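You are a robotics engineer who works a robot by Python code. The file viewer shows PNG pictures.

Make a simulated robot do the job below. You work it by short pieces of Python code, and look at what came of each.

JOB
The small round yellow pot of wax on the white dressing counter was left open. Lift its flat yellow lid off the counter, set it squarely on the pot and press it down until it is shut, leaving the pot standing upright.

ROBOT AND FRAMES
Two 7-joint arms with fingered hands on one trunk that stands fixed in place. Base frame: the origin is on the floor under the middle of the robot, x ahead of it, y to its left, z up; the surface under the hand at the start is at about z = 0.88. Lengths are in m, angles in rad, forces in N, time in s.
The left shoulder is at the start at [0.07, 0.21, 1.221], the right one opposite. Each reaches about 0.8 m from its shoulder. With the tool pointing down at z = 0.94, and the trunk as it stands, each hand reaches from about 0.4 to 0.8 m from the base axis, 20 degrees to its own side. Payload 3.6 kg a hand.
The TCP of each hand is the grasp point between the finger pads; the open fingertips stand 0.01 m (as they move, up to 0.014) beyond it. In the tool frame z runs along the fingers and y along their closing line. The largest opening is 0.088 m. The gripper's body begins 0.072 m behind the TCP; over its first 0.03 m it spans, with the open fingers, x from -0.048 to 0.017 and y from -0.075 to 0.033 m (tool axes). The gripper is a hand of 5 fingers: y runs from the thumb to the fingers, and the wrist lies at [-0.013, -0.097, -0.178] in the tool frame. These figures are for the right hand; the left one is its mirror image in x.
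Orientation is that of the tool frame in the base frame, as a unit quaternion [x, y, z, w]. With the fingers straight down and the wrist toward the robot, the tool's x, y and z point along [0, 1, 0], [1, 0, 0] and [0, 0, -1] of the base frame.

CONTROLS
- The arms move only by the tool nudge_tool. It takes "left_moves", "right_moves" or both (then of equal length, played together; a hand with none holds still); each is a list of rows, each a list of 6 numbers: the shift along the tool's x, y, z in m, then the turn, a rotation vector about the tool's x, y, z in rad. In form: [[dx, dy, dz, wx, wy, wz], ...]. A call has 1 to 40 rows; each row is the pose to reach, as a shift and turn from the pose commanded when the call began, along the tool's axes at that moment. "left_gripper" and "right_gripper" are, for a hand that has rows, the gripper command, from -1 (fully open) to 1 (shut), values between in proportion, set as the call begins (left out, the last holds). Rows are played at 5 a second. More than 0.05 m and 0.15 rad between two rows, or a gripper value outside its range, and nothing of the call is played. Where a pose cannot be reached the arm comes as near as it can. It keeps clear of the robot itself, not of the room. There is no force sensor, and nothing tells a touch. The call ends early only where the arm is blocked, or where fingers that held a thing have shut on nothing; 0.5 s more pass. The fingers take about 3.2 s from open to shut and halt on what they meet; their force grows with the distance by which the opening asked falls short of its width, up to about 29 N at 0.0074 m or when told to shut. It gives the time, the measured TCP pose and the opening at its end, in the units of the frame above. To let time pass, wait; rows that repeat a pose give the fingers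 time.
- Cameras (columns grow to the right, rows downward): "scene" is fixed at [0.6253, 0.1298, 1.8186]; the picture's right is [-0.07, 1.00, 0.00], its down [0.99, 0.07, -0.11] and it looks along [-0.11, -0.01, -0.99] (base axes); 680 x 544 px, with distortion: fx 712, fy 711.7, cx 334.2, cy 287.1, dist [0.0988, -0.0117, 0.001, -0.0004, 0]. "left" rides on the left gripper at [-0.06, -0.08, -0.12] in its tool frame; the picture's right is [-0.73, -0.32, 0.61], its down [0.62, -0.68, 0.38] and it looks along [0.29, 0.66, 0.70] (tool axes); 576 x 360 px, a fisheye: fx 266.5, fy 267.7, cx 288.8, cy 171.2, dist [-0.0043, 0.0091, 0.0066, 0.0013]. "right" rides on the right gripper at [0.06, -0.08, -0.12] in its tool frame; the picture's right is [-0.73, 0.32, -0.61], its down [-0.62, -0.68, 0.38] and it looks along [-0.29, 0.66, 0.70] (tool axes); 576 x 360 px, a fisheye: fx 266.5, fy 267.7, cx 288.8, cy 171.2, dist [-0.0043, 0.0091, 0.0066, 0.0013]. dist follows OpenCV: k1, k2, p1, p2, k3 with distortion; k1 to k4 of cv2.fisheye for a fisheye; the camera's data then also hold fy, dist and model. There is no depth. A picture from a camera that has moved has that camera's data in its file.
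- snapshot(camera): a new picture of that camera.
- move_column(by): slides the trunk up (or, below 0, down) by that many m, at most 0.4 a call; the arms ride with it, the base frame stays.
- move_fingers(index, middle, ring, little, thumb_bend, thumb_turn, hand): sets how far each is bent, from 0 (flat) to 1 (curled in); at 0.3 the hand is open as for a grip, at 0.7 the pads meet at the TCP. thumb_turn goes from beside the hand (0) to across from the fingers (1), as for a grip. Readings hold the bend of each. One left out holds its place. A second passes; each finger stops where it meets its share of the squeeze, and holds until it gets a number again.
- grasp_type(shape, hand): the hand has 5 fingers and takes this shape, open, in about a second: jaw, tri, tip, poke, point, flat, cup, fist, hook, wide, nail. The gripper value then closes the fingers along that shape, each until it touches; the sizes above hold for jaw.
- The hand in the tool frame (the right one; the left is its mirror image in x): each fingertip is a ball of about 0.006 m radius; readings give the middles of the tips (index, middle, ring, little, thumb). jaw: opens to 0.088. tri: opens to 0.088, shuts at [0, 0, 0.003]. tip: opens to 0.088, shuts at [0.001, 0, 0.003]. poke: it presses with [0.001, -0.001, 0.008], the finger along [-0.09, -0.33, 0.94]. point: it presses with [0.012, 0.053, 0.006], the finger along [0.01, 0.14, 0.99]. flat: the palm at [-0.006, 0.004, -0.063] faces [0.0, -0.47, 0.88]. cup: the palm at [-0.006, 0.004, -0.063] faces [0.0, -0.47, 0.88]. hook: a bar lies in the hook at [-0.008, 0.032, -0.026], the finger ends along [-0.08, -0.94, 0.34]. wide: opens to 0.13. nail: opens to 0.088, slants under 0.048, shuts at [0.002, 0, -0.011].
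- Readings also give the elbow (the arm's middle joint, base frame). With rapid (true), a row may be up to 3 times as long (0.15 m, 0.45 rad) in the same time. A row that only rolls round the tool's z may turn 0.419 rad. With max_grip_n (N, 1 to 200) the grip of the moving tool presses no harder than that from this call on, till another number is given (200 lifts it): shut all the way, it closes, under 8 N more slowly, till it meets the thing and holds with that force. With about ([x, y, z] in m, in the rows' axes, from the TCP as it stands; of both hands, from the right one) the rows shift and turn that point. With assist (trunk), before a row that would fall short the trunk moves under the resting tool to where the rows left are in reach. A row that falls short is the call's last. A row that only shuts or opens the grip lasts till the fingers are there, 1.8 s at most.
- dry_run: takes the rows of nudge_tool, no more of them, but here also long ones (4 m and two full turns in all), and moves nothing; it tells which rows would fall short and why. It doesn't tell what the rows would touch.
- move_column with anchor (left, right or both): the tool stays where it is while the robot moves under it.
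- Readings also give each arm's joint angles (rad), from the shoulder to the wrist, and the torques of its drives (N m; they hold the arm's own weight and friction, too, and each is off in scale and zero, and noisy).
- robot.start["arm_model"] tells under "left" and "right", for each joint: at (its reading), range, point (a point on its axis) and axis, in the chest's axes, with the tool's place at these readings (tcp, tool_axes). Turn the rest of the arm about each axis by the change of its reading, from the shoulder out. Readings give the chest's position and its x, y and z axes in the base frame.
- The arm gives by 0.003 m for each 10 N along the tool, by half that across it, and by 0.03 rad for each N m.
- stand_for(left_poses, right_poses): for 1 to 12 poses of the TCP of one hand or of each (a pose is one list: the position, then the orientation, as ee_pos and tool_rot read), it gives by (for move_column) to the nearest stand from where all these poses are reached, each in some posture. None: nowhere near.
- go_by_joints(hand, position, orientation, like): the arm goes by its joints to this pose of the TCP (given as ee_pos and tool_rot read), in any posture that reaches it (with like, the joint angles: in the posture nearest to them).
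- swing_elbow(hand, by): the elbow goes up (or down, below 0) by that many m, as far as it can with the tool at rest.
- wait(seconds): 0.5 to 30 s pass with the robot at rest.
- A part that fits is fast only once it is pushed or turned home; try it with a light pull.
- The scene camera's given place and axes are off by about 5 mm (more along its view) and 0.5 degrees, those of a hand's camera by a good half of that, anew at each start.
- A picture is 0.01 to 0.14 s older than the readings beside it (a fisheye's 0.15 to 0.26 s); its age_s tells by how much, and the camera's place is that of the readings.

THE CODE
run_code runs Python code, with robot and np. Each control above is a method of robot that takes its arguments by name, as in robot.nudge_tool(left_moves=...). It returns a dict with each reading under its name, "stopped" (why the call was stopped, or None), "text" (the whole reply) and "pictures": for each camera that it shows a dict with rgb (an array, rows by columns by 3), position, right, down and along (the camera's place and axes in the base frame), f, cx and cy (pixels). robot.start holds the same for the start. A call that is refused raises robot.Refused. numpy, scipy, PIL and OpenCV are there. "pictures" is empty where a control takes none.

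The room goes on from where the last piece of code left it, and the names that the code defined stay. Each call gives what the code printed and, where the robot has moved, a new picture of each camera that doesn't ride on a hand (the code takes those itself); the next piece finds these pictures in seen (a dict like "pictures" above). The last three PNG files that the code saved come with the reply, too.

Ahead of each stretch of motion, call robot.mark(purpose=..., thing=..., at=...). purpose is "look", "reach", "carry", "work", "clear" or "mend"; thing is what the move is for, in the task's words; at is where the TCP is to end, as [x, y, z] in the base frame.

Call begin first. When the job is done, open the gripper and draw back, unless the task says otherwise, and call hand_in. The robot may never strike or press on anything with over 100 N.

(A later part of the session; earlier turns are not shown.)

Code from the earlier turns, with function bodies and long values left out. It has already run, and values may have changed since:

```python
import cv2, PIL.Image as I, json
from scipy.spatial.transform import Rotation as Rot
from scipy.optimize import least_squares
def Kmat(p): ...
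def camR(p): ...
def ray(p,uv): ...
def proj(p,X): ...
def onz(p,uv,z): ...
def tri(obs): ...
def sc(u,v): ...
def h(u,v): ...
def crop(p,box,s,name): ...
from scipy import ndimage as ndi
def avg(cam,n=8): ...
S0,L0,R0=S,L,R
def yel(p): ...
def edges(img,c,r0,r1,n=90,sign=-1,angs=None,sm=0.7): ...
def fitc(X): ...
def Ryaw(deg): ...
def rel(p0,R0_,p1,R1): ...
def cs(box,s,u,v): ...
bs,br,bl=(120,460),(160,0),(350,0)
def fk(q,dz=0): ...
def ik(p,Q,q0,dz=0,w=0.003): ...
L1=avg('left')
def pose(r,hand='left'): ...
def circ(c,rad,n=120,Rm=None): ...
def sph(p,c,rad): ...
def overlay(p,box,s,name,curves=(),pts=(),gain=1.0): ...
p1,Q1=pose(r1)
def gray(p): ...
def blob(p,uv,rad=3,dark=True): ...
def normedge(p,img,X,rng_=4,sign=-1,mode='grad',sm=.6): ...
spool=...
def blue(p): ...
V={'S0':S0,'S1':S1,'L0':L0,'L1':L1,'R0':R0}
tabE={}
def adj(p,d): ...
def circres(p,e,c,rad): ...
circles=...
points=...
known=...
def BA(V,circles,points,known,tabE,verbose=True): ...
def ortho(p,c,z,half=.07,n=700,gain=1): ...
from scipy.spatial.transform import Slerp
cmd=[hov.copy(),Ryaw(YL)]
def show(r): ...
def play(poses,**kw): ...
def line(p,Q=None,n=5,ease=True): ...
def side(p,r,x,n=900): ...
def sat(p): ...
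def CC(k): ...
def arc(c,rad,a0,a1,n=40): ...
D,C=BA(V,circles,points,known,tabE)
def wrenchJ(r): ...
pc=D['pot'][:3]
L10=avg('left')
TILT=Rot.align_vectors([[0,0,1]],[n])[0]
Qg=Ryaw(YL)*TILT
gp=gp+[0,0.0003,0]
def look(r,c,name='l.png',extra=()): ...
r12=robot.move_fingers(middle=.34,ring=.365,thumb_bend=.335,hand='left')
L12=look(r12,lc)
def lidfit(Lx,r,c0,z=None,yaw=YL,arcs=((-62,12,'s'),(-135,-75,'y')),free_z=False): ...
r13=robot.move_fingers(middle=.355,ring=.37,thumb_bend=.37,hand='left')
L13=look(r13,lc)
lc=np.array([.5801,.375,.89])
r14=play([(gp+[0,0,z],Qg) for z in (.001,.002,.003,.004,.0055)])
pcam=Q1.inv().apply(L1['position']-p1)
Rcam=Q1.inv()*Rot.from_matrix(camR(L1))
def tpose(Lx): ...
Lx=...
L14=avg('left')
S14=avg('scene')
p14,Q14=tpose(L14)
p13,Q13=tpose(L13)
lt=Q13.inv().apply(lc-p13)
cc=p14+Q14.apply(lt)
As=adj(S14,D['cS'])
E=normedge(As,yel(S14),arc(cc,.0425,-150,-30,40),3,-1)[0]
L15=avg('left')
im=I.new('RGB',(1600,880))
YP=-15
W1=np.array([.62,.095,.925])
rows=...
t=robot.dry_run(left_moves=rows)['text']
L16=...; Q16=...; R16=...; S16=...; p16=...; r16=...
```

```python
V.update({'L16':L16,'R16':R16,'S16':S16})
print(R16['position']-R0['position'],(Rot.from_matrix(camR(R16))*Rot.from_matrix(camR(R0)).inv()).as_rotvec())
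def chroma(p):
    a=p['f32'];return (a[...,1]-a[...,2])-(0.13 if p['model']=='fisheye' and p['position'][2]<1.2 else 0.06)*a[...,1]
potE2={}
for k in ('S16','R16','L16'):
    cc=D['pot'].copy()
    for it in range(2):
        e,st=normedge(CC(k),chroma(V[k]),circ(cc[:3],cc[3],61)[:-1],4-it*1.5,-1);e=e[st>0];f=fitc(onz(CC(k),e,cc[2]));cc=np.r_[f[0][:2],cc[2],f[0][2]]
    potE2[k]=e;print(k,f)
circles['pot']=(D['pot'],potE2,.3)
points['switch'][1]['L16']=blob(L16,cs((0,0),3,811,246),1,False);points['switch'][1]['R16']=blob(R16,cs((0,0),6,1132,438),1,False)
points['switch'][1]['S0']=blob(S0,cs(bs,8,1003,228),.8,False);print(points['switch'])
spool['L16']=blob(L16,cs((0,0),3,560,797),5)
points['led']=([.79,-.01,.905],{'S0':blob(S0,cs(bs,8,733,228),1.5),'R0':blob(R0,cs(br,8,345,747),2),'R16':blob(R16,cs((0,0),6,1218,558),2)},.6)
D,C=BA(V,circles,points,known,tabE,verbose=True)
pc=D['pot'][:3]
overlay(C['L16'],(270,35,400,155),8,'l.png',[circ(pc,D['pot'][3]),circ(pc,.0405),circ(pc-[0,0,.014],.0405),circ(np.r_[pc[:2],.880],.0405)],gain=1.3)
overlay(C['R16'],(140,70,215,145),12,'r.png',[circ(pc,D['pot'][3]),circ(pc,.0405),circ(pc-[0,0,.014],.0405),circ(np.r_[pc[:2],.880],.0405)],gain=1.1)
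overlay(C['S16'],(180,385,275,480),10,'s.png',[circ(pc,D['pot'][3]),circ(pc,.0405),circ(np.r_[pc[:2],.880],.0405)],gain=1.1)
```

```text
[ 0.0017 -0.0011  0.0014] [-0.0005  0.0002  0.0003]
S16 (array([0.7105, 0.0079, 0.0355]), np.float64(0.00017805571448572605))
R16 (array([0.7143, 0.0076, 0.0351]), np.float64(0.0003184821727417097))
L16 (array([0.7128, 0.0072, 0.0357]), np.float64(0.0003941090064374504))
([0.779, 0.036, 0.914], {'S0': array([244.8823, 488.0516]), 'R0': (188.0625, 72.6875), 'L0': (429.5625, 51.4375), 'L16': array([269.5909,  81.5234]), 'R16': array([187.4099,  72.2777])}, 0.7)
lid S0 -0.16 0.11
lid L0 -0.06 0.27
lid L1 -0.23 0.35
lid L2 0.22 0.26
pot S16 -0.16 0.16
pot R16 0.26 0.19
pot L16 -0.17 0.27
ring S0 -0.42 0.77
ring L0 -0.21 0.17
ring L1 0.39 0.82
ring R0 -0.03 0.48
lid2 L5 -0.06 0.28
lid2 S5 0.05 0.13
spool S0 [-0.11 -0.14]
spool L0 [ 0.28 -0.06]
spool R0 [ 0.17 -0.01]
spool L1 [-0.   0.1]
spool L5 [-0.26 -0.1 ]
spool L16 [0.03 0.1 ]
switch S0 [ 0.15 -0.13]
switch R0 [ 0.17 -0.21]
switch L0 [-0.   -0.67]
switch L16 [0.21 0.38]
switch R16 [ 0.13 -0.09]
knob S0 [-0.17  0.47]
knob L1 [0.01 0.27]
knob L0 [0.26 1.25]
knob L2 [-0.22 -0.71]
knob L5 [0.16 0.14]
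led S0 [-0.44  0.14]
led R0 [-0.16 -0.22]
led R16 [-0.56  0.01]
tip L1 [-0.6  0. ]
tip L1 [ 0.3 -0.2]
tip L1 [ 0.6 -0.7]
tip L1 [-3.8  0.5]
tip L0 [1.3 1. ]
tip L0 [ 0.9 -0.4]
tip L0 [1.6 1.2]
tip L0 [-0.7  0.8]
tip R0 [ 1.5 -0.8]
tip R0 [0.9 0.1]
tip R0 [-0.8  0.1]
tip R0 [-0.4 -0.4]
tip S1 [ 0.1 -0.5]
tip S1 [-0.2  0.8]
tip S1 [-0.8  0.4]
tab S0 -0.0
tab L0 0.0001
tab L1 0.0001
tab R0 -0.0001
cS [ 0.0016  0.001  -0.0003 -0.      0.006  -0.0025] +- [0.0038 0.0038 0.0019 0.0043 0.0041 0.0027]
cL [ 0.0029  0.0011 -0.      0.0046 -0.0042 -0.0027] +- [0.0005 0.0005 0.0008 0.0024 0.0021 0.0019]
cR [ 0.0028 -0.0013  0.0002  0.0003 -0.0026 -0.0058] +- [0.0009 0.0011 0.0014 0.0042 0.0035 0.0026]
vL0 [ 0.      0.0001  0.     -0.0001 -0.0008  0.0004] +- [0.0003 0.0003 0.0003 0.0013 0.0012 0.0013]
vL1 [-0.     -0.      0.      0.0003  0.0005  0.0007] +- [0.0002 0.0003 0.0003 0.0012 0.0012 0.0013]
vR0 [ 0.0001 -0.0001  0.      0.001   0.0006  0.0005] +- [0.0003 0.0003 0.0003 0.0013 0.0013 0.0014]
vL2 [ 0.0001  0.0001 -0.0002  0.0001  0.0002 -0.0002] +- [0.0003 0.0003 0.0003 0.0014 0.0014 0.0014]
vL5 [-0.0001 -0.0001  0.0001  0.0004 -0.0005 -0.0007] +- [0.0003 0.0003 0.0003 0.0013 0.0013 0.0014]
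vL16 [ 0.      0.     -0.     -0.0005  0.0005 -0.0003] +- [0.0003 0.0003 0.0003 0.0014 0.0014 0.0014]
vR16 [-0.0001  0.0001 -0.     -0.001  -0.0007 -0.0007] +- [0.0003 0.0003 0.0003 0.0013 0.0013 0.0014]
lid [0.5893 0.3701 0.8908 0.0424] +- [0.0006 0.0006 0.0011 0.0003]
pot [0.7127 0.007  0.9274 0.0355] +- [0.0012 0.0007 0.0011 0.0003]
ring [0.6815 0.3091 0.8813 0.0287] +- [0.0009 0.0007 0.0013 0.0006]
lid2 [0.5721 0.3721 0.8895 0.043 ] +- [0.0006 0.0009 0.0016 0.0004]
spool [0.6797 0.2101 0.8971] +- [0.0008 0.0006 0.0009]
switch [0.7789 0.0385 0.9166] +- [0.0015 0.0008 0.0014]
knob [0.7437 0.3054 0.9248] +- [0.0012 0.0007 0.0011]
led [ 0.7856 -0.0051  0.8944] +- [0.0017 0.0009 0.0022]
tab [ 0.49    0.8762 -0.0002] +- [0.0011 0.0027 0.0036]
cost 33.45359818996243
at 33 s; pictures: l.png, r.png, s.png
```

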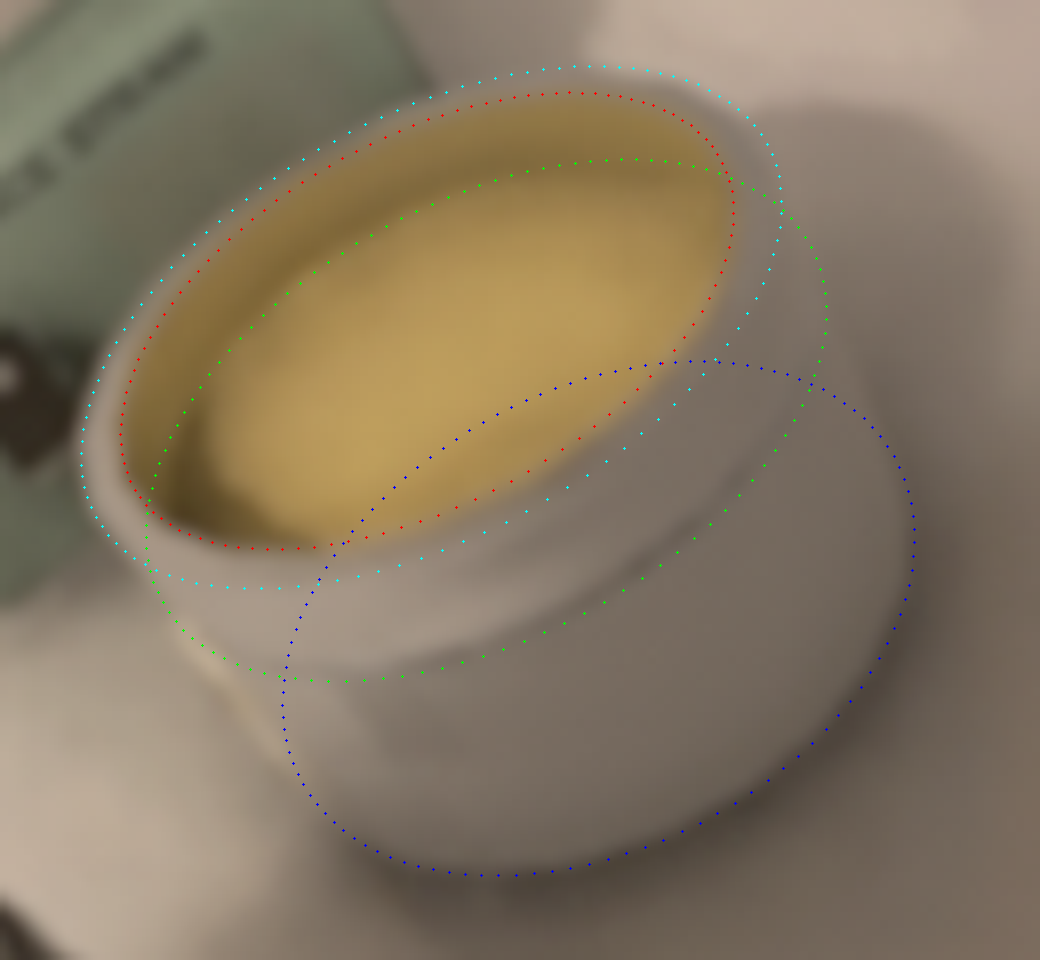

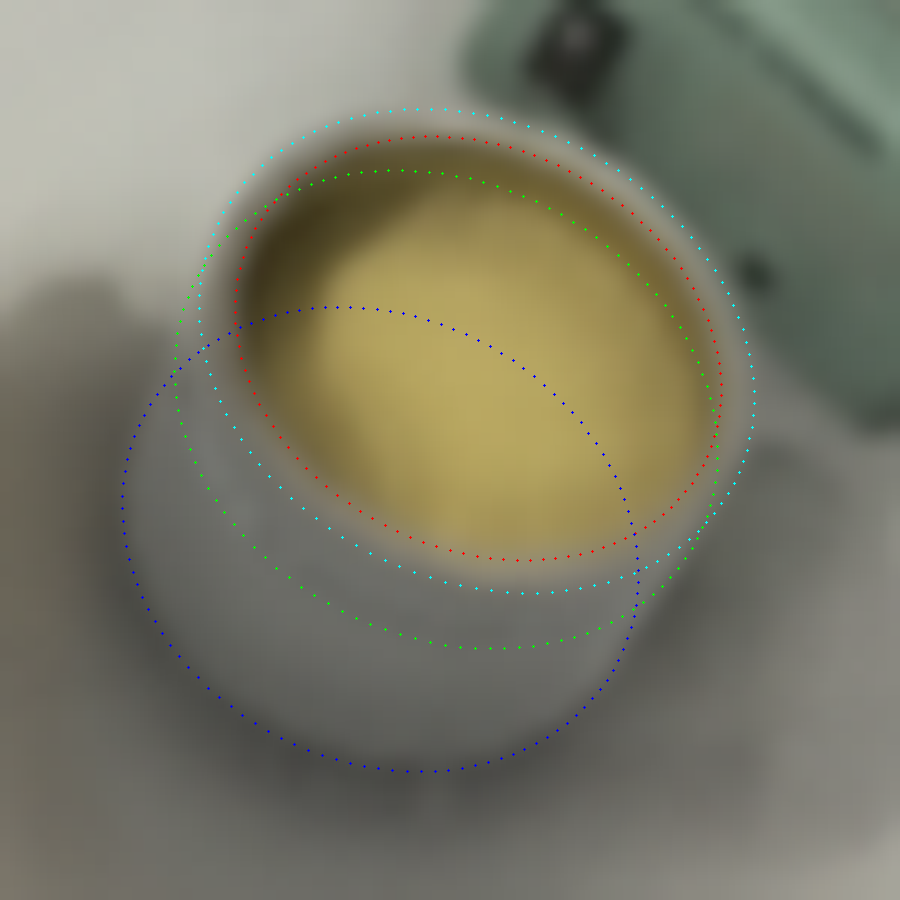

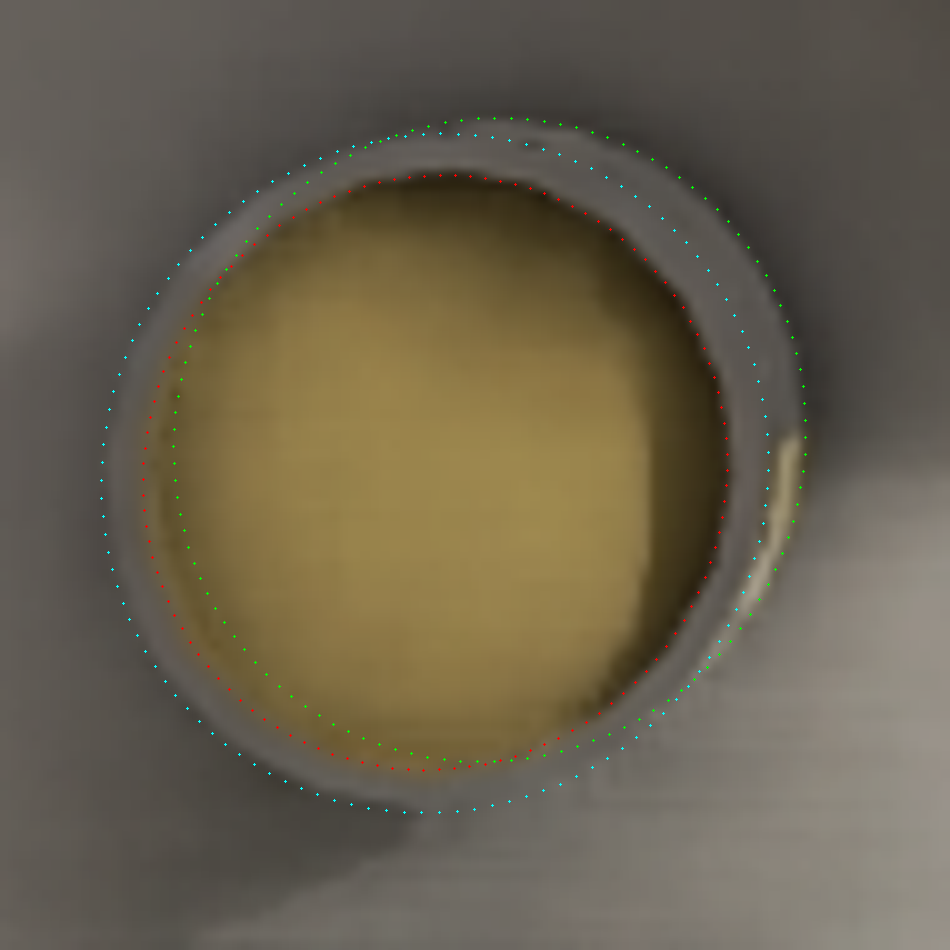

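```python
RL,HL=.0426,.0092
def lidsil(p,x,ang):
    Rm=Rot.from_rotvec([x[3],x[4],0]).as_matrix();a=np.radians(ang);nrm=np.c_[np.cos(a),np.sin(a),0*a]@Rm.T
    top=x[:3]+RL*nrm;near=np.sum(nrm*(p['position']-top),1)>0
    return np.where(near[:,None],top-HL*Rm[:,2],top-.0003*nrm-.0003*Rm[:,2])
def silres(p,x,ang,E):
    u=proj(p,lidsil(p,x,np.arange(0,360,.5)));hull=cv2.convexHull((u*100).astype(np.float32))
    from scipy.spatial import ConvexHull
    eq=ConvexHull(u).equations;return (E@eq[:,:2].T+eq[:,2]).max(1)
def lid5(views,x0,rg=(5,2.5),tiltsd=.1,chan=blue,sgn=1):
    x=np.array(x0,float)
    for r_ in rg:
        Es=[]
        for p,ang,w in views:
            full=np.arange(0,360);e,st=normedge(p,p['f32'][...,2] if chan is blue else chan(p),lidsil(p,x,full),r_,sgn);i=np.array(ang)%360;e,st=e[i],st[i];Es.append(e[st>1])
        f=lambda y:np.concatenate([silres(p,y,ang,E)*w for (p,ang,w),E in zip(views,Es)]+[y[3:]/tiltsd])
        s=least_squares(f,x,x_scale=[.001]*3+[.02]*2,loss='soft_l1',f_scale=.4);x=s.x
    print('lid',x[:3],'tilt deg',np.degrees(x[3:]),[(len(E),round(silres(p,x,a,E).mean(),2),round(silres(p,x,a,E).std(),2)) for (p,a,w),E in zip(views,Es)],'sd',.5*np.sqrt(np.diag(np.linalg.inv(s.jac.T@s.jac))))
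    return x,Es
def lidcurves(x):
    Rm=Rot.from_rotvec([x[3],x[4],0]).as_matrix();return [circ(x[:3],RL,90,Rm),circ(x[:3]-HL*Rm[:,2],RL,90,Rm)]
x0=np.r_[p16+Q16.apply([.006,-.001,0]),0,0]
rr=lambda a,b,s=2:list(range(a,b,s))
views=[(C['L16'],rr(-170,-35)+rr(130,150),1),(C['R16'],rr(-165,-45)+rr(25,50),1),(C['S16'],rr(-160,-45),1)]
x16,Es=lid5(views,x0)
print(Q16.inv().apply(x16[:3]-p16),p16,pose(r16)[0],cmd[0])
overlay(C['L16'],(220,140,380,320),6,'l.png',lidcurves(x16),Es[0],gain=1.3)
overlay(C['R16'],(60,55,140,130),12,'r.png',lidcurves(x16),Es[1],gain=1.2)
overlay(C['S16'],(260,315,340,405),10,'s.png',lidcurves(x16),Es[2],gain=1.3)
```

```text
lid [0.6193 0.1018 0.9289] tilt deg [5.4105 0.6947] [(66, np.float64(-0.32), np.float64(0.8)), (73, np.float64(-0.32), np.float64(0.43)), (56, np.float64(1.03), np.float64(0.88))] sd [0.0002 0.0001 0.0003 0.0083 0.0065]
[ 0.0052 -0.0021 -0.0036] [0.6205 0.0958 0.9261] [0.6192 0.0949 0.9266] [0.62  0.095 0.925]
at 33 s; pictures: l.png, r.png, s.png
```

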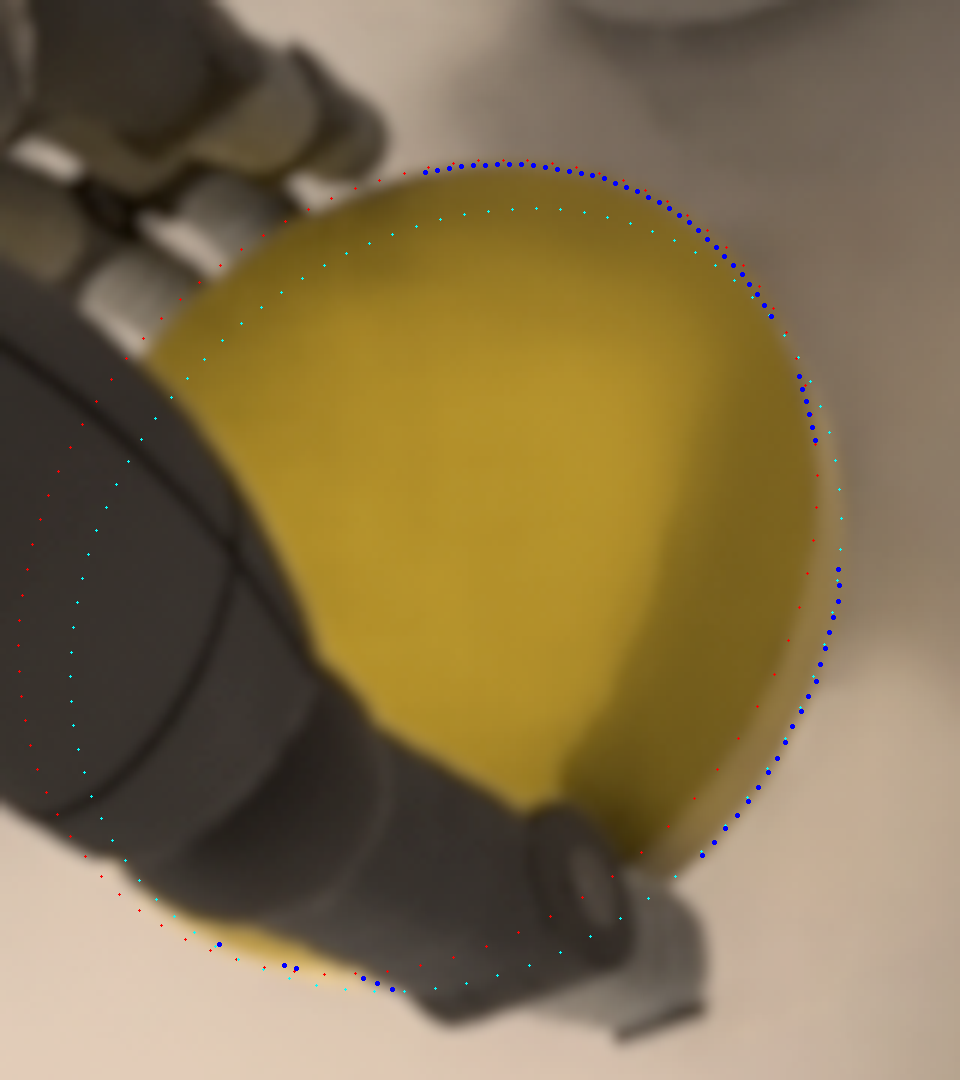

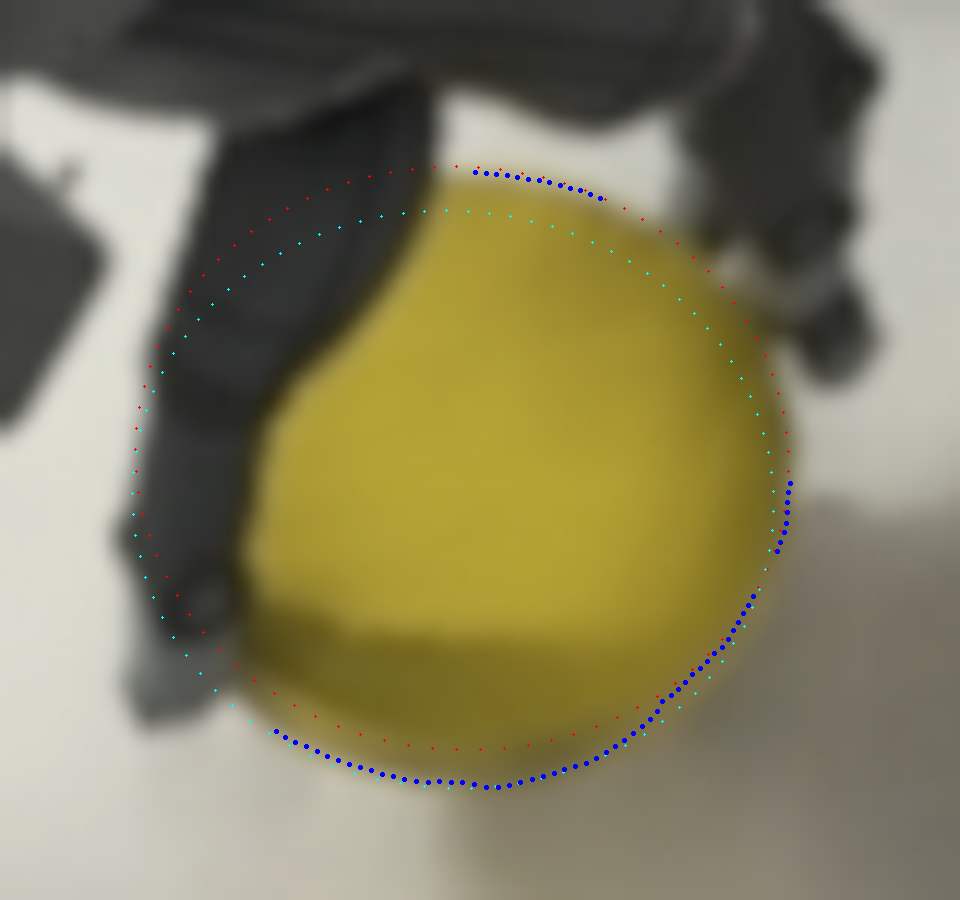

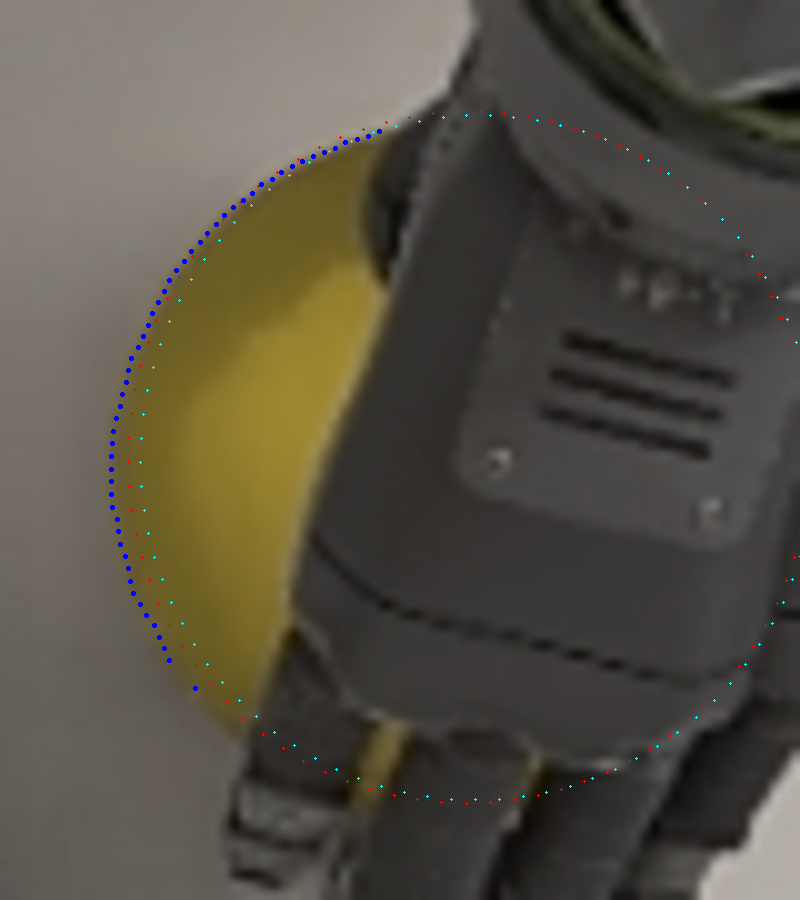

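```python
from scipy.spatial import ConvexHull
from scipy.special import ndtr
def sdist(u,E):
    eq=ConvexHull(u).equations;return (E@eq[:,:2].T+eq[:,2]).max(1)
def outl(p,x,R_=RL,H_=HL):
    Rm=Rot.from_rotvec([x[3],x[4],0]).as_matrix()
    t=proj(p,circ(x[:3],R_-.0003,181,Rm)[:-1]);b=proj(p,circ(x[:3]-H_*Rm[:,2],R_,181,Rm)[:-1]);return t,np.r_[t,b]
class Patch:
    def __init__(s,p,x,arcs,step=12,wid=4.5,sig=1.15):
        s.p=p;s.sig=sig;t,hl=outl(p,x);lo_=np.maximum(hl.min(0)-8,0).astype(int);hi_=np.minimum(hl.max(0)+8,np.array(p['rgb'].shape[1::-1])-1).astype(int)
        U,W=np.meshgrid(np.arange(lo_[0],hi_[0]),np.arange(lo_[1],hi_[1]));E=np.c_[U.ravel(),W.ravel()].astype(float)
        E=E[(sdist(t,E)>-wid)&(sdist(hl,E)<wid)];a=np.argmin(((E[:,None]-t[None])**2).sum(2),1)*2.
        s.sec=[]
        for a0,a1 in arcs:
            bb=np.linspace(a0,a1,max(1,round((a1-a0)/step))+1)
            for b0,b1 in zip(bb[:-1],bb[1:]):
                m=np.where(((a-b0)%360)<b1-b0)[0]
                if len(m)>20:s.sec.append((m,((a[m]-b0)%360)/(b1-b0)-.5))
        s.E=E;s.Y=p['f32'][E[:,1].astype(int),E[:,0].astype(int)]
    def res(s,x,p=None,R_=RL,H_=HL):
        t,hl=outl(p or s.p,x,R_,H_);d1=sdist(t,s.E);d2=sdist(hl,s.E);wt=ndtr(-d1/s.sig);wh=ndtr(-d2/s.sig);o=[]
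        for m,tt in s.sec:
            a,b,c=wt[m],wh[m]-wt[m],1-wh[m]
            M=np.c_[a,a*tt,a*d1[m]/4,b,b*tt,c,c*tt,c*d2[m]/4]
            G=np.zeros((4,8));G[0,2]=.7;G[1,7]=.7;G[2,4]=.3;G[3,[0,3,5]]=np.array([-.65,1,-.2])*.25
            M2=np.r_[M,G];Y=np.r_[s.Y[m],np.zeros((4,3))];k=np.linalg.lstsq(M2,Y,rcond=None)[0]
            o.append(((M2@k-Y)/(np.linalg.norm(k[0]-k[5])+30)*60).ravel())
        return np.concatenate(o)
def fit1(p,x0,arcs,sig=1.15,fixtilt=False,fixz=False):
    x=np.array(x0,float);fr=[0,1]+([] if fixz else [2])+([] if fixtilt else [3,4])
    for it in range(2):
        P_=Patch(p,x,arcs,sig=sig)
        def f(y):
            z=x.copy();z[fr]=y;return P_.res(z)
        s=least_squares(f,x[fr],x_scale=np.array([.001]*3+[.02]*2)[fr],loss='soft_l1',f_scale=1.,max_nfev=25);x[fr]=s.x
    print(x[:3],np.degrees(x[3:]),'rms',round(np.sqrt(np.mean(s.fun**2)),2));return x
fit1(C['L2'],[.5893,.3701,.8905,0,0],[(-140,35)])
fit1(adj(L10,D['cL']),[.5778,.3765,.890,0,0],[(-240,15)])
fit1(adj(L13,D['cL']),[.5801,.375,.890,0,0],[(-145,-10),(150,170)])
p15,Q15=tpose(L15)
fit1(adj(L15,D['cL']),np.r_[p15+Q15.apply([.005,-.001,-.001]),.05,0],[(-145,-10),(150,170)])
xl=fit1(C['L16'],x16,[(-165,-30),(130,150)])
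xr=fit1(C['R16'],x16,[(-165,-30),(25,55)])
xs=fit1(C['S16'],x16,[(-160,-50)],sig=.7,fixtilt=True,fixz=True)
```

```text
[0.5903 0.3703 0.8896] [-0.7484 -0.4907] rms 1.52
[0.5775 0.3757 0.8909] [-0.7136 -0.5489] rms 2.26
[0.5789 0.3745 0.8897] [-3.7407 -1.6371] rms 2.05
[0.578  0.3744 0.903 ] [2.1177 1.1597] rms 1.42
[0.6202 0.1017 0.9267] [ 5.4202 -0.4574] rms 1.28
[0.619  0.1007 0.9306] [3.4057 0.1588] rms 1.56
[0.6209 0.0999 0.9289] [5.4105 0.6947] rms 1.25
at 33 s; pictures: none, as the robot has not moved
```

```python
lidw=np.array([.6205,.1012,.9273]);pm=(p16+pose(r16)[0]+cmd[0])/3
lt=cmd[1].inv().apply(lidw-pm);print(lt)
corr=Rot.from_rotvec(-np.radians(4.0)*np.array([np.cos(np.radians(-8)),np.sin(np.radians(-8)),0]))
Qp=Rot.from_euler('z',YP+10,degrees=True)*corr*cmd[1]
ph=np.r_[pc[:2],.9274+HL+.008]-Qp.apply(lt);print(ph)
a=cmd[0].copy();sl=Slerp([0,1],Rot.concatenate([cmd[1],Qp]))
ss=[.02,.07,.16,.30,.47,.64,.79,.91,.975,1,1];zz=[.005,.013,.021,.026,.028,.028,.027,.025,.022,ph[2]-a[2]+.001,ph[2]-a[2]]
r17=play([(np.r_[(a+(ph-a)*s)[:2],a[2]+z],sl(min(1,s*1.5))) for s,z in zip(ss,zz)])
L17=avg('left');S17=avg('scene');R17=avg('right');p17,Q17=tpose(L17);print(p17)
crop(L17,(200,80,440,340),4,'l.png');crop(R17,(110,40,230,150),9,'r.png');crop(S17,(170,370,290,490),8,'s.png')
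```

```text
[ 0.0057 -0.0004 -0.0023]
[0.7116 0.0011 0.9436]
t 36.5 stopped None pos [0.7124 0.0008 0.9438] err [ 0.0008 -0.0003  0.0002] roterr [-0.0021  0.0024  0.0037] w 0.0819
 tips [[-0.0044, 0.0487, 0.0028], [0.0088, 0.0457, 0.0033], [0.0219, 0.0442, -0.0005], [0.0359, 0.0477, -0.0168], [0.0004, -0.0477, 0.001]] [0.31, 0.33, 0.36, 0.3, 0.37, 0.97]
 q [1.293, 0.127, -1.339, 0.761, 1.159, -0.792, 0.464] tau [17.01, -0.13, 4.22, 1.5, -0.03, 0.43, 0.02] [0.0039, -0.0009, 1.2206]
[0.7119 0.0011 0.9441]
at 36 s; pictures: scene, l.png, r.png, s.png
```

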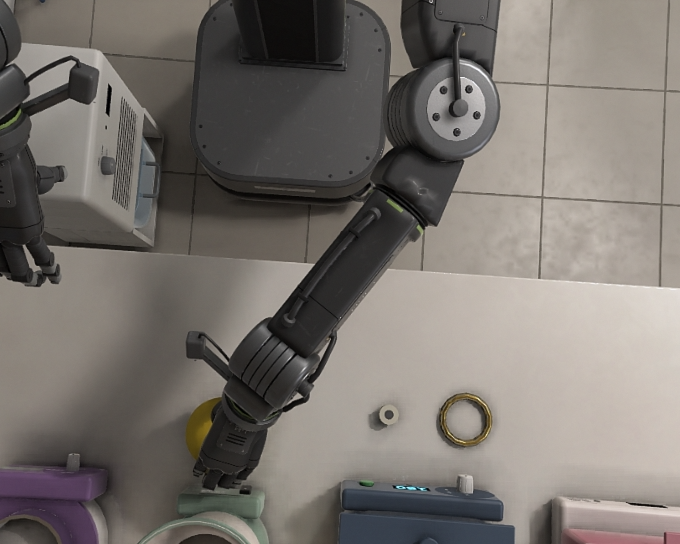

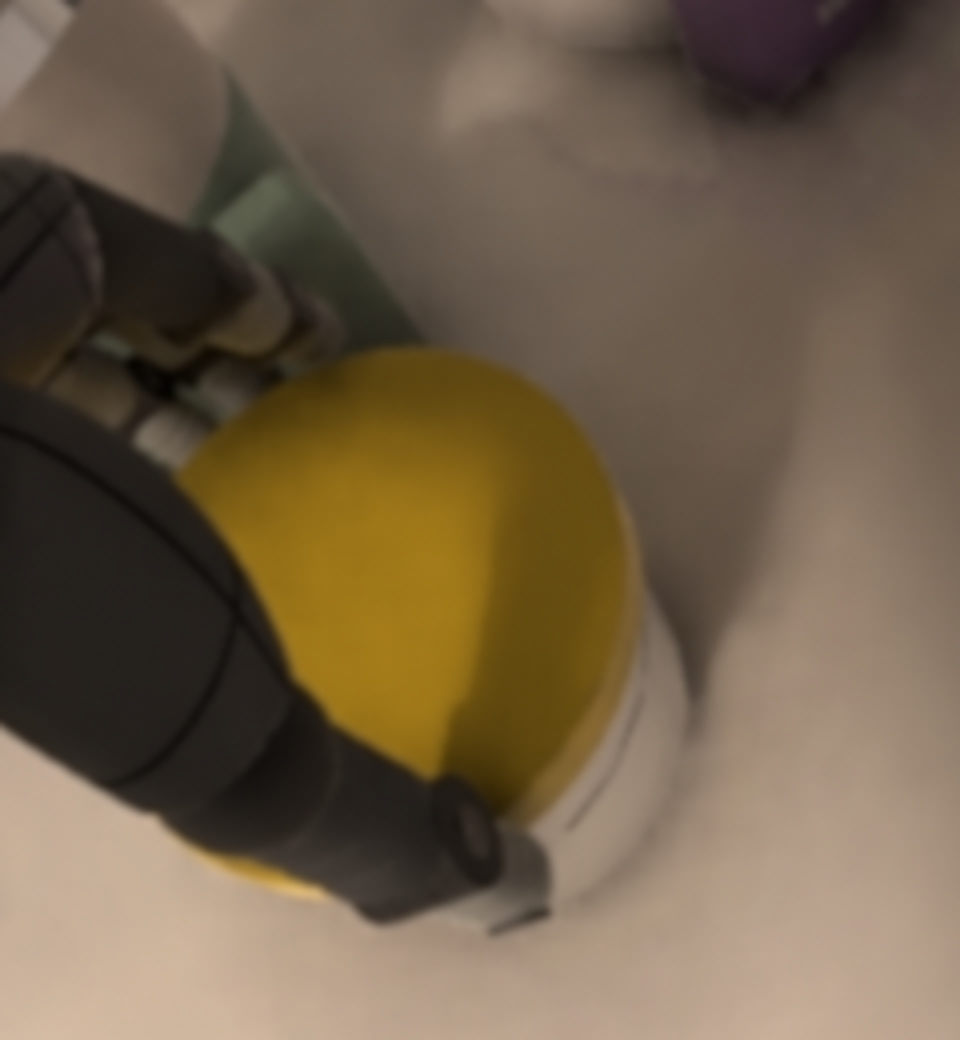

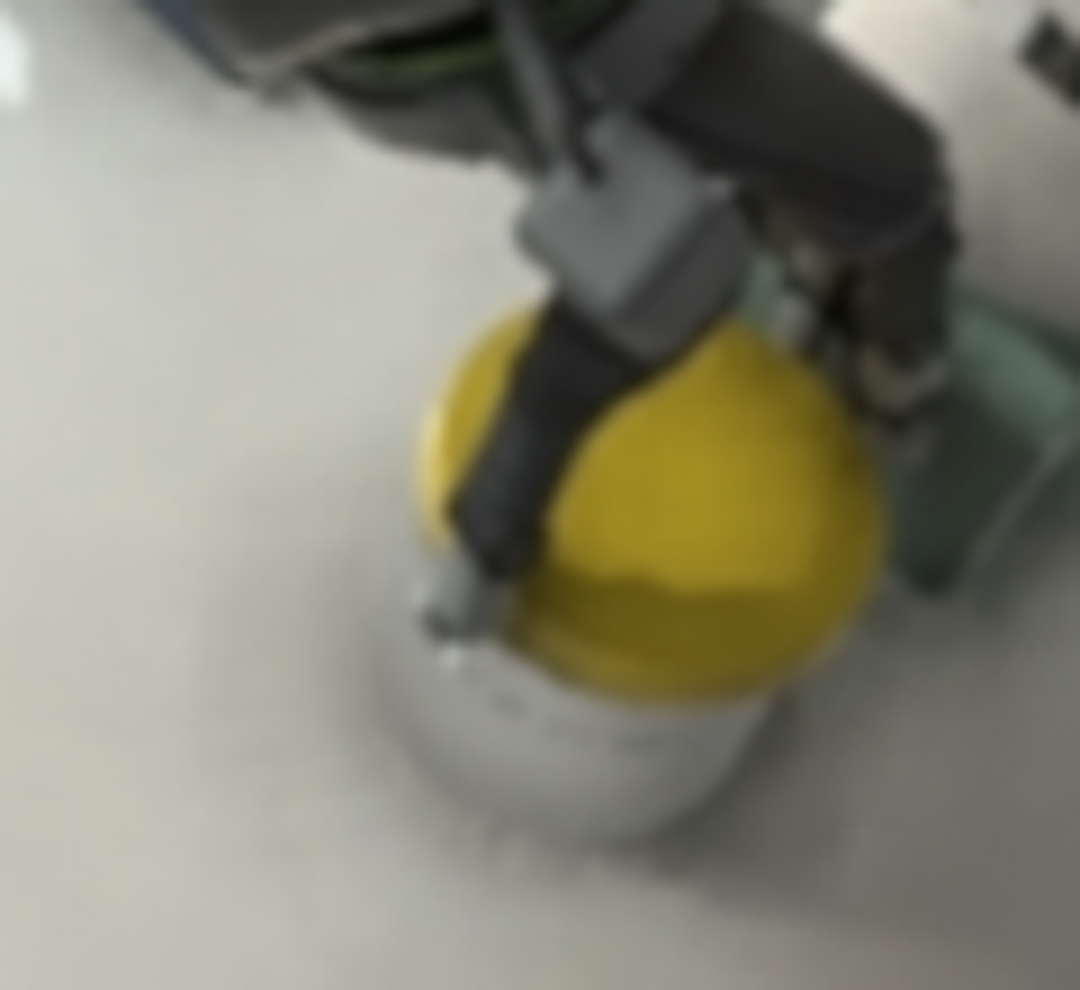

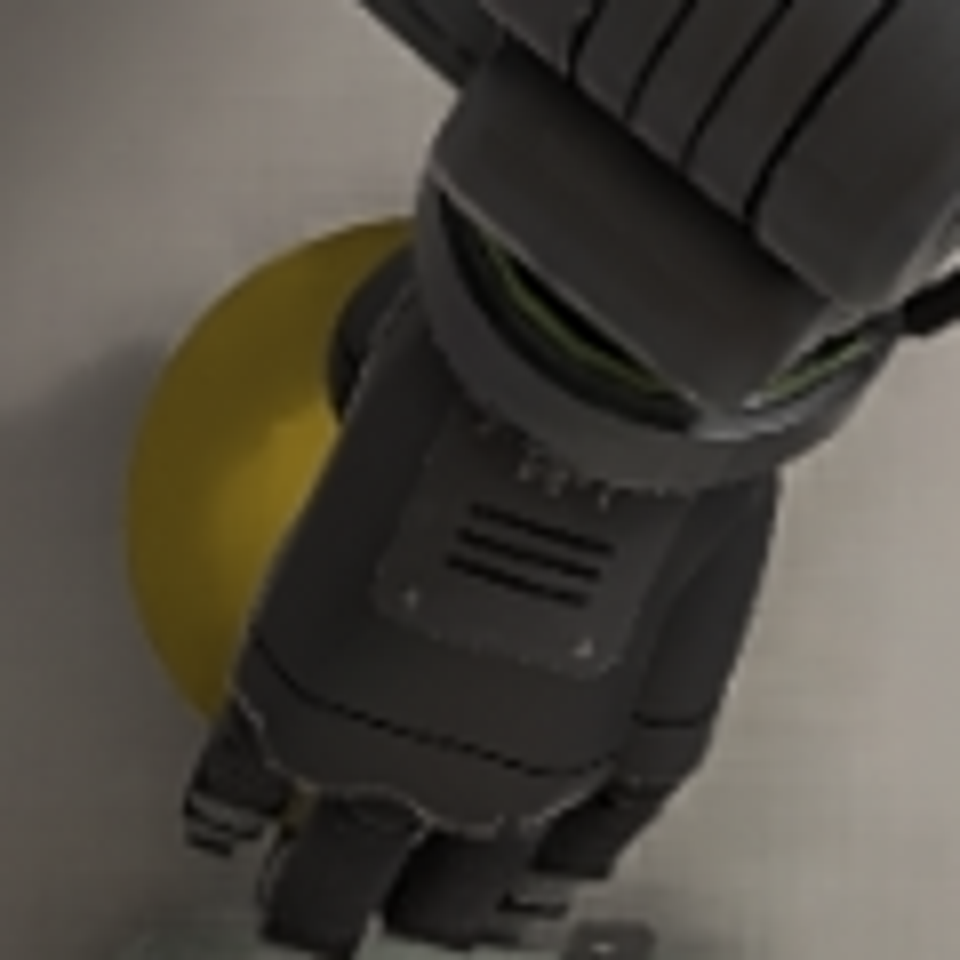

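```python
def regR(Rx):
    # register the right camera's picture to R16 on the static background
    o=[]
    for box in ((245,85,320,135),(215,10,300,70),(20,150,110,260)):
        a=cv2.Laplacian(cv2.GaussianBlur(gray(R16),(0,0),1.2),cv2.CV_64F)[box[1]:box[3],box[0]:box[2]];bb=cv2.Laplacian(cv2.GaussianBlur(gray(Rx),(0,0),1.2),cv2.CV_64F)
        W,U=np.mgrid[box[1]:box[3],box[0]:box[2]]
        s=least_squares(lambda d:(d[2]*ndi.map_coordinates(bb,[W+d[1],U+d[0]],order=3)-a).ravel(),[0.01,0.01,1],loss='soft_l1',f_scale=.3);o.append(s.x[:2])
    print('R shift',np.round(o,2).tolist());d=np.median(o,0);q=dict(C['R16']);q['rgb'],q['f32']=Rx['rgb'],Rx['f32'];q['cx']+=d[0];q['cy']+=d[1];return q
Al,Ar,As=adj(L17,D['cL']),regR(R17),adj(S17,D['cS'])
x0=np.r_[pc[:2],.9446,0,0]
xl=fit1(Al,x0,[(-170,-35),(125,145)]);fit1(Al,x0,[(-170,-35),(125,145)],fixtilt=True,fixz=True)
xr=fit1(Ar,x0,[(-175,-20),(100,150)]);fit1(Ar,x0,[(-175,-20),(100,150)],fixz=True);fit1(Ar,x0,[(-175,-20),(100,150)],fixtilt=True,fixz=True)
xs=fit1(As,x0,[(-170,-50)],sig=.7,fixtilt=True,fixz=True)
E=normedge(As,chroma(S17),arc(xs[:3],RL,-170,-45),2,-1)[0];print(fitc(onz(As,E,.9446)))
print(fitc(onz(C['S0'],normedge(C['S0'],chroma(S0),arc(D['lid'][:3],RL,-180,180),2,-1)[0],.8905)))
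# pot's foot and groove in the left pictures
for nm,A_,a0,a1 in (('16',C['L16'],-245,-150),('17',Al,-178,-115)):
    E=normedge(A_,gray(A_),arc(np.r_[pc[:2],.880],.040,a0,a1),3,-1)[0];print(nm,'foot',np.round(circres(A_,E,np.r_[pc[:2],.880],.040)[::4],1))
    E=normedge(A_,gray(A_)-ndi.gaussian_filter(gray(A_),2),arc(pc-[0,0,.013],.040,a0,a1),3,-1,'val')[0];print(nm,'groove',np.round(circres(A_,E,pc-[0,0,.013],.040)[::4],1))
overlay(Al,(290,150,400,320),7,'l.png',lidcurves(x0)+[circ(pc-[0,0,.013],.040),circ(np.r_[pc[:2],.880],.040)],gain=1.3)
overlay(Ar,(140,60,220,140),12,'r.png',lidcurves(x0)+[circ(pc-[0,0,.013],.040),circ(np.r_[pc[:2],.880],.040)],gain=1.1)
overlay(As,(175,385,265,475),10,'s.png',lidcurves(x0),gain=1.3)
```

```text
R shift [[-0.08, -0.18], [-0.13, -0.14], [0.07, 0.0]]
[0.7126 0.0071 0.9432] [-0.2107 -0.6657] rms 1.59
[0.712  0.0071 0.9446] [0. 0.] rms 1.67
[0.7164 0.0066 0.9389] [ 3.6817 -3.9627] rms 1.81
[0.712  0.0052 0.9446] [ 4.3782 -2.4158] rms 1.8
[0.7111 0.0047 0.9446] [0. 0.] rms 1.86
[0.7128 0.0067 0.9446] [0. 0.] rms 1.26
(array([0.7129, 0.0072, 0.0427]), np.float64(7.563908000901108e-05))
(array([0.5893, 0.3701, 0.0426]), np.float64(0.00012168972323933292))
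16 foot [0.2 0.5 0.4 0.5 0.5 0.7 0.6 0.4 0.7 0.7]
16 groove [-0.1 -1.2 -0.4 -0.6 -0.3 -0.   0.2 -0.1  0.3 -0.1]
17 foot [0.2 0.6 1.5 1.4 2.  2.5 1.8 1.6 2.  2.2]
17 groove [ 0.   0.7  0.7  1.1  1.7  1.3  1.7  2.2 -2.9 -1.9]
at 36 s; pictures: l.png, r.png, s.png
```

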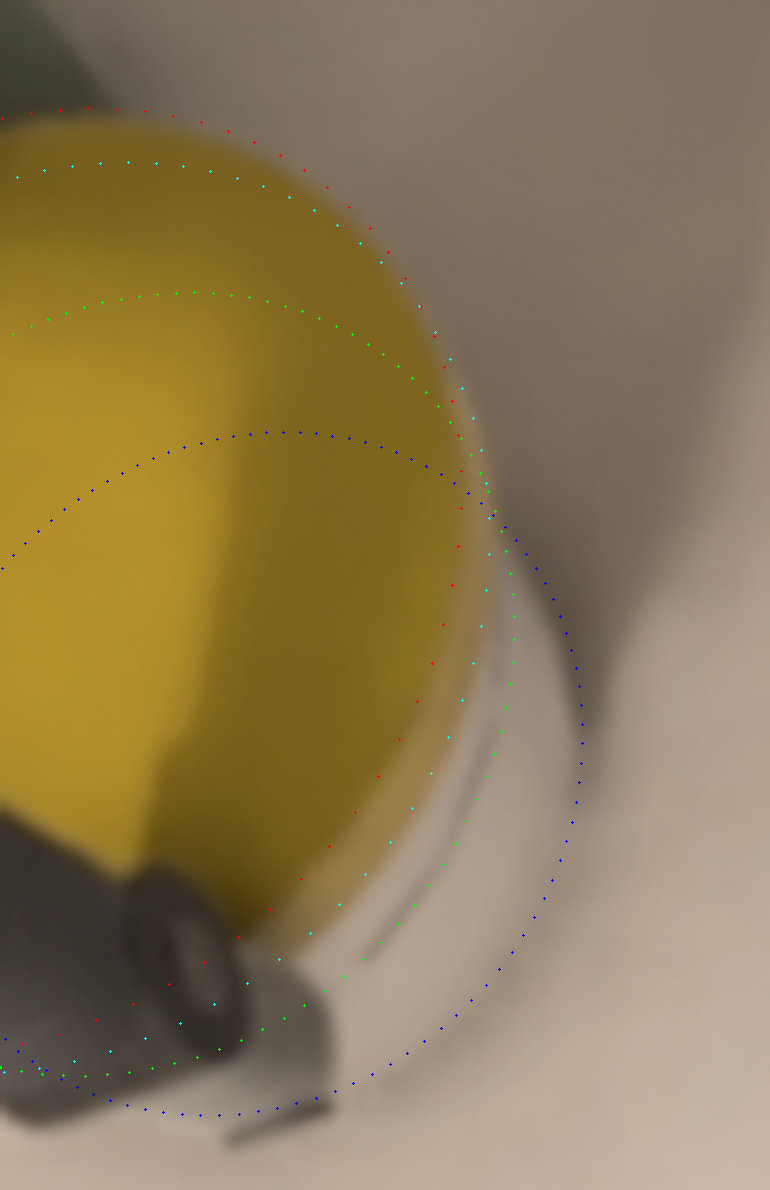

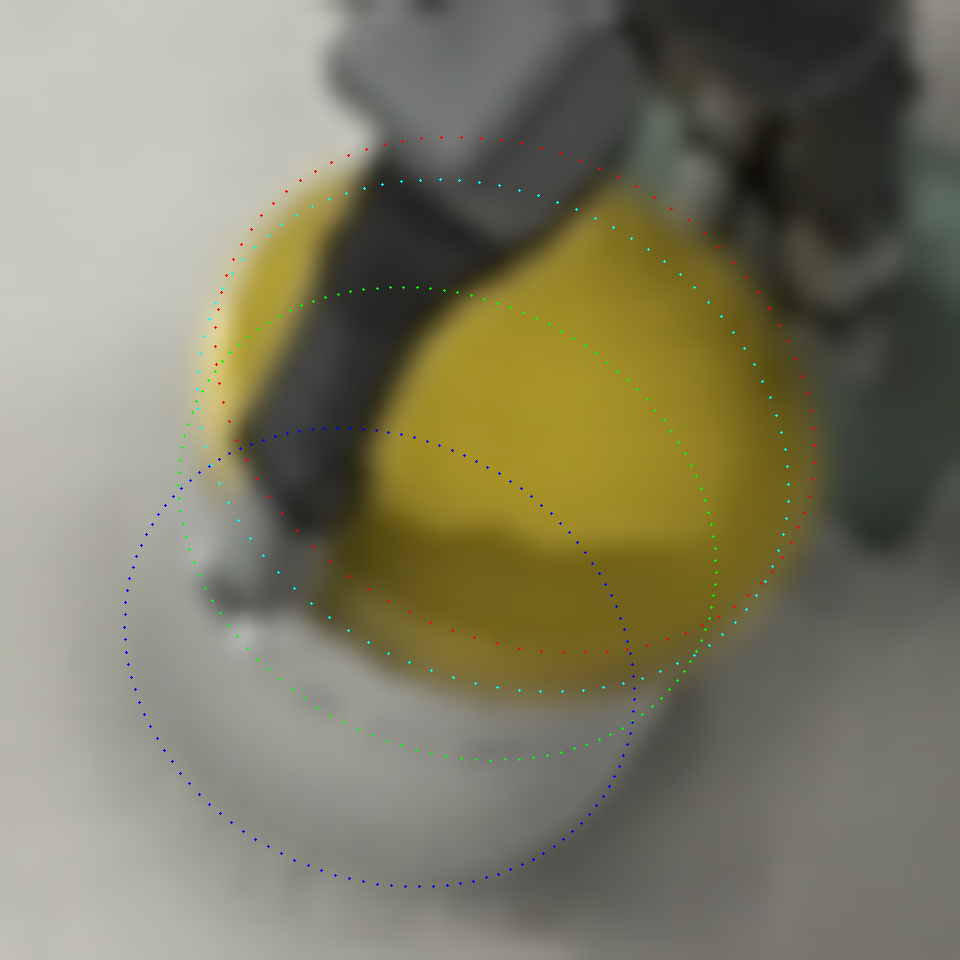

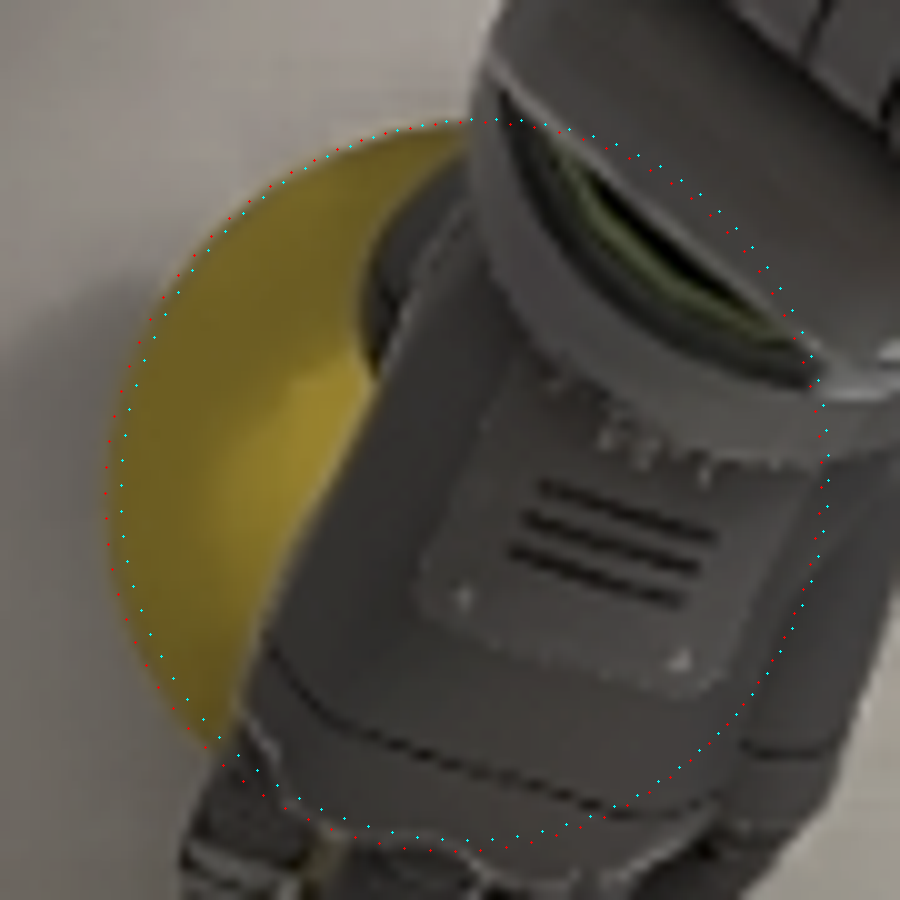

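```python
ph2=ph+[-.0003,.0007,0]
r18=play([(ph2+[0,0,-z],Qp) for z in (.002,.0045,.0065,.008,.0095)])
def meas(z,tilt=False):
    global Lx,Sx,Rx,Al,Ar,As
    Lx=avg('left',6);Sx=avg('scene',6);Rx=avg('right',6);print('cam pose',tpose(Lx)[0])
    Al,Ar,As=adj(Lx,D['cL']),regR(Rx),adj(Sx,D['cS']);x0=np.r_[pc[:2],z,0,0]
    print('L',end=' ');xl=fit1(Al,x0,[(-170,-35),(125,145)])
    print('R',end=' ');xr=fit1(Ar,x0,[(-175,-20),(100,150)],fixtilt=True,fixz=True)
    print('S',end=' ');xs=fit1(As,x0,[(-170,-50)],sig=.7,fixtilt=True,fixz=True)
    overlay(Al,(220,130,410,330),5,'l.png',lidcurves(x0)+[circ(pc-[0,0,.013],.040),circ(np.r_[pc[:2],.880],.040)],gain=1.3)
    overlay(Ar,(140,60,220,140),12,'r.png',lidcurves(x0)+[circ(pc-[0,0,.013],.040),circ(np.r_[pc[:2],.880],.040)],gain=1.1)
    return Lx,Sx,Rx
L18,S18,R18=meas(.9335)
I.fromarray(np.clip(128+3*(L18['f32']-L17['f32']),0,255).astype(np.uint8)[100:340,200:440]).resize((960,960),I.BICUBIC).save('b.png')
```

```text
t 37.8 stopped None pos [0.7122 0.0018 0.9343] err [0.0009 0.     0.0002] roterr [-0.0035  0.0038  0.002 ] w 0.0819
 tips [[-0.0044, 0.0487, 0.0028], [0.0088, 0.0457, 0.0033], [0.0219, 0.0442, -0.0005], [0.0359, 0.0477, -0.0168], [0.0004, -0.0477, 0.001]] [0.31, 0.33, 0.36, 0.3, 0.37, 0.97]
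 q [1.276, 0.122, -1.335, 0.745, 1.157, -0.775, 0.452] tau [16.25, -0.79, 3.83, 1.07, -0.02, 0.52, -0.09] [0.0039, -0.0009, 1.2206]
cam pose [0.7105 0.0024 0.9357]
R shift [[-0.07, -0.14], [-0.1, -0.09], [0.07, 0.01]]
L [0.7119 0.0082 0.933 ] [-2.4957 -0.6054] rms 1.91
R [0.715  0.0085 0.9335] [0. 0.] rms 1.91
S [0.7126 0.0077 0.9335] [0. 0.] rms 1.36
at 38 s; pictures: scene, l.png, r.png, b.png
```

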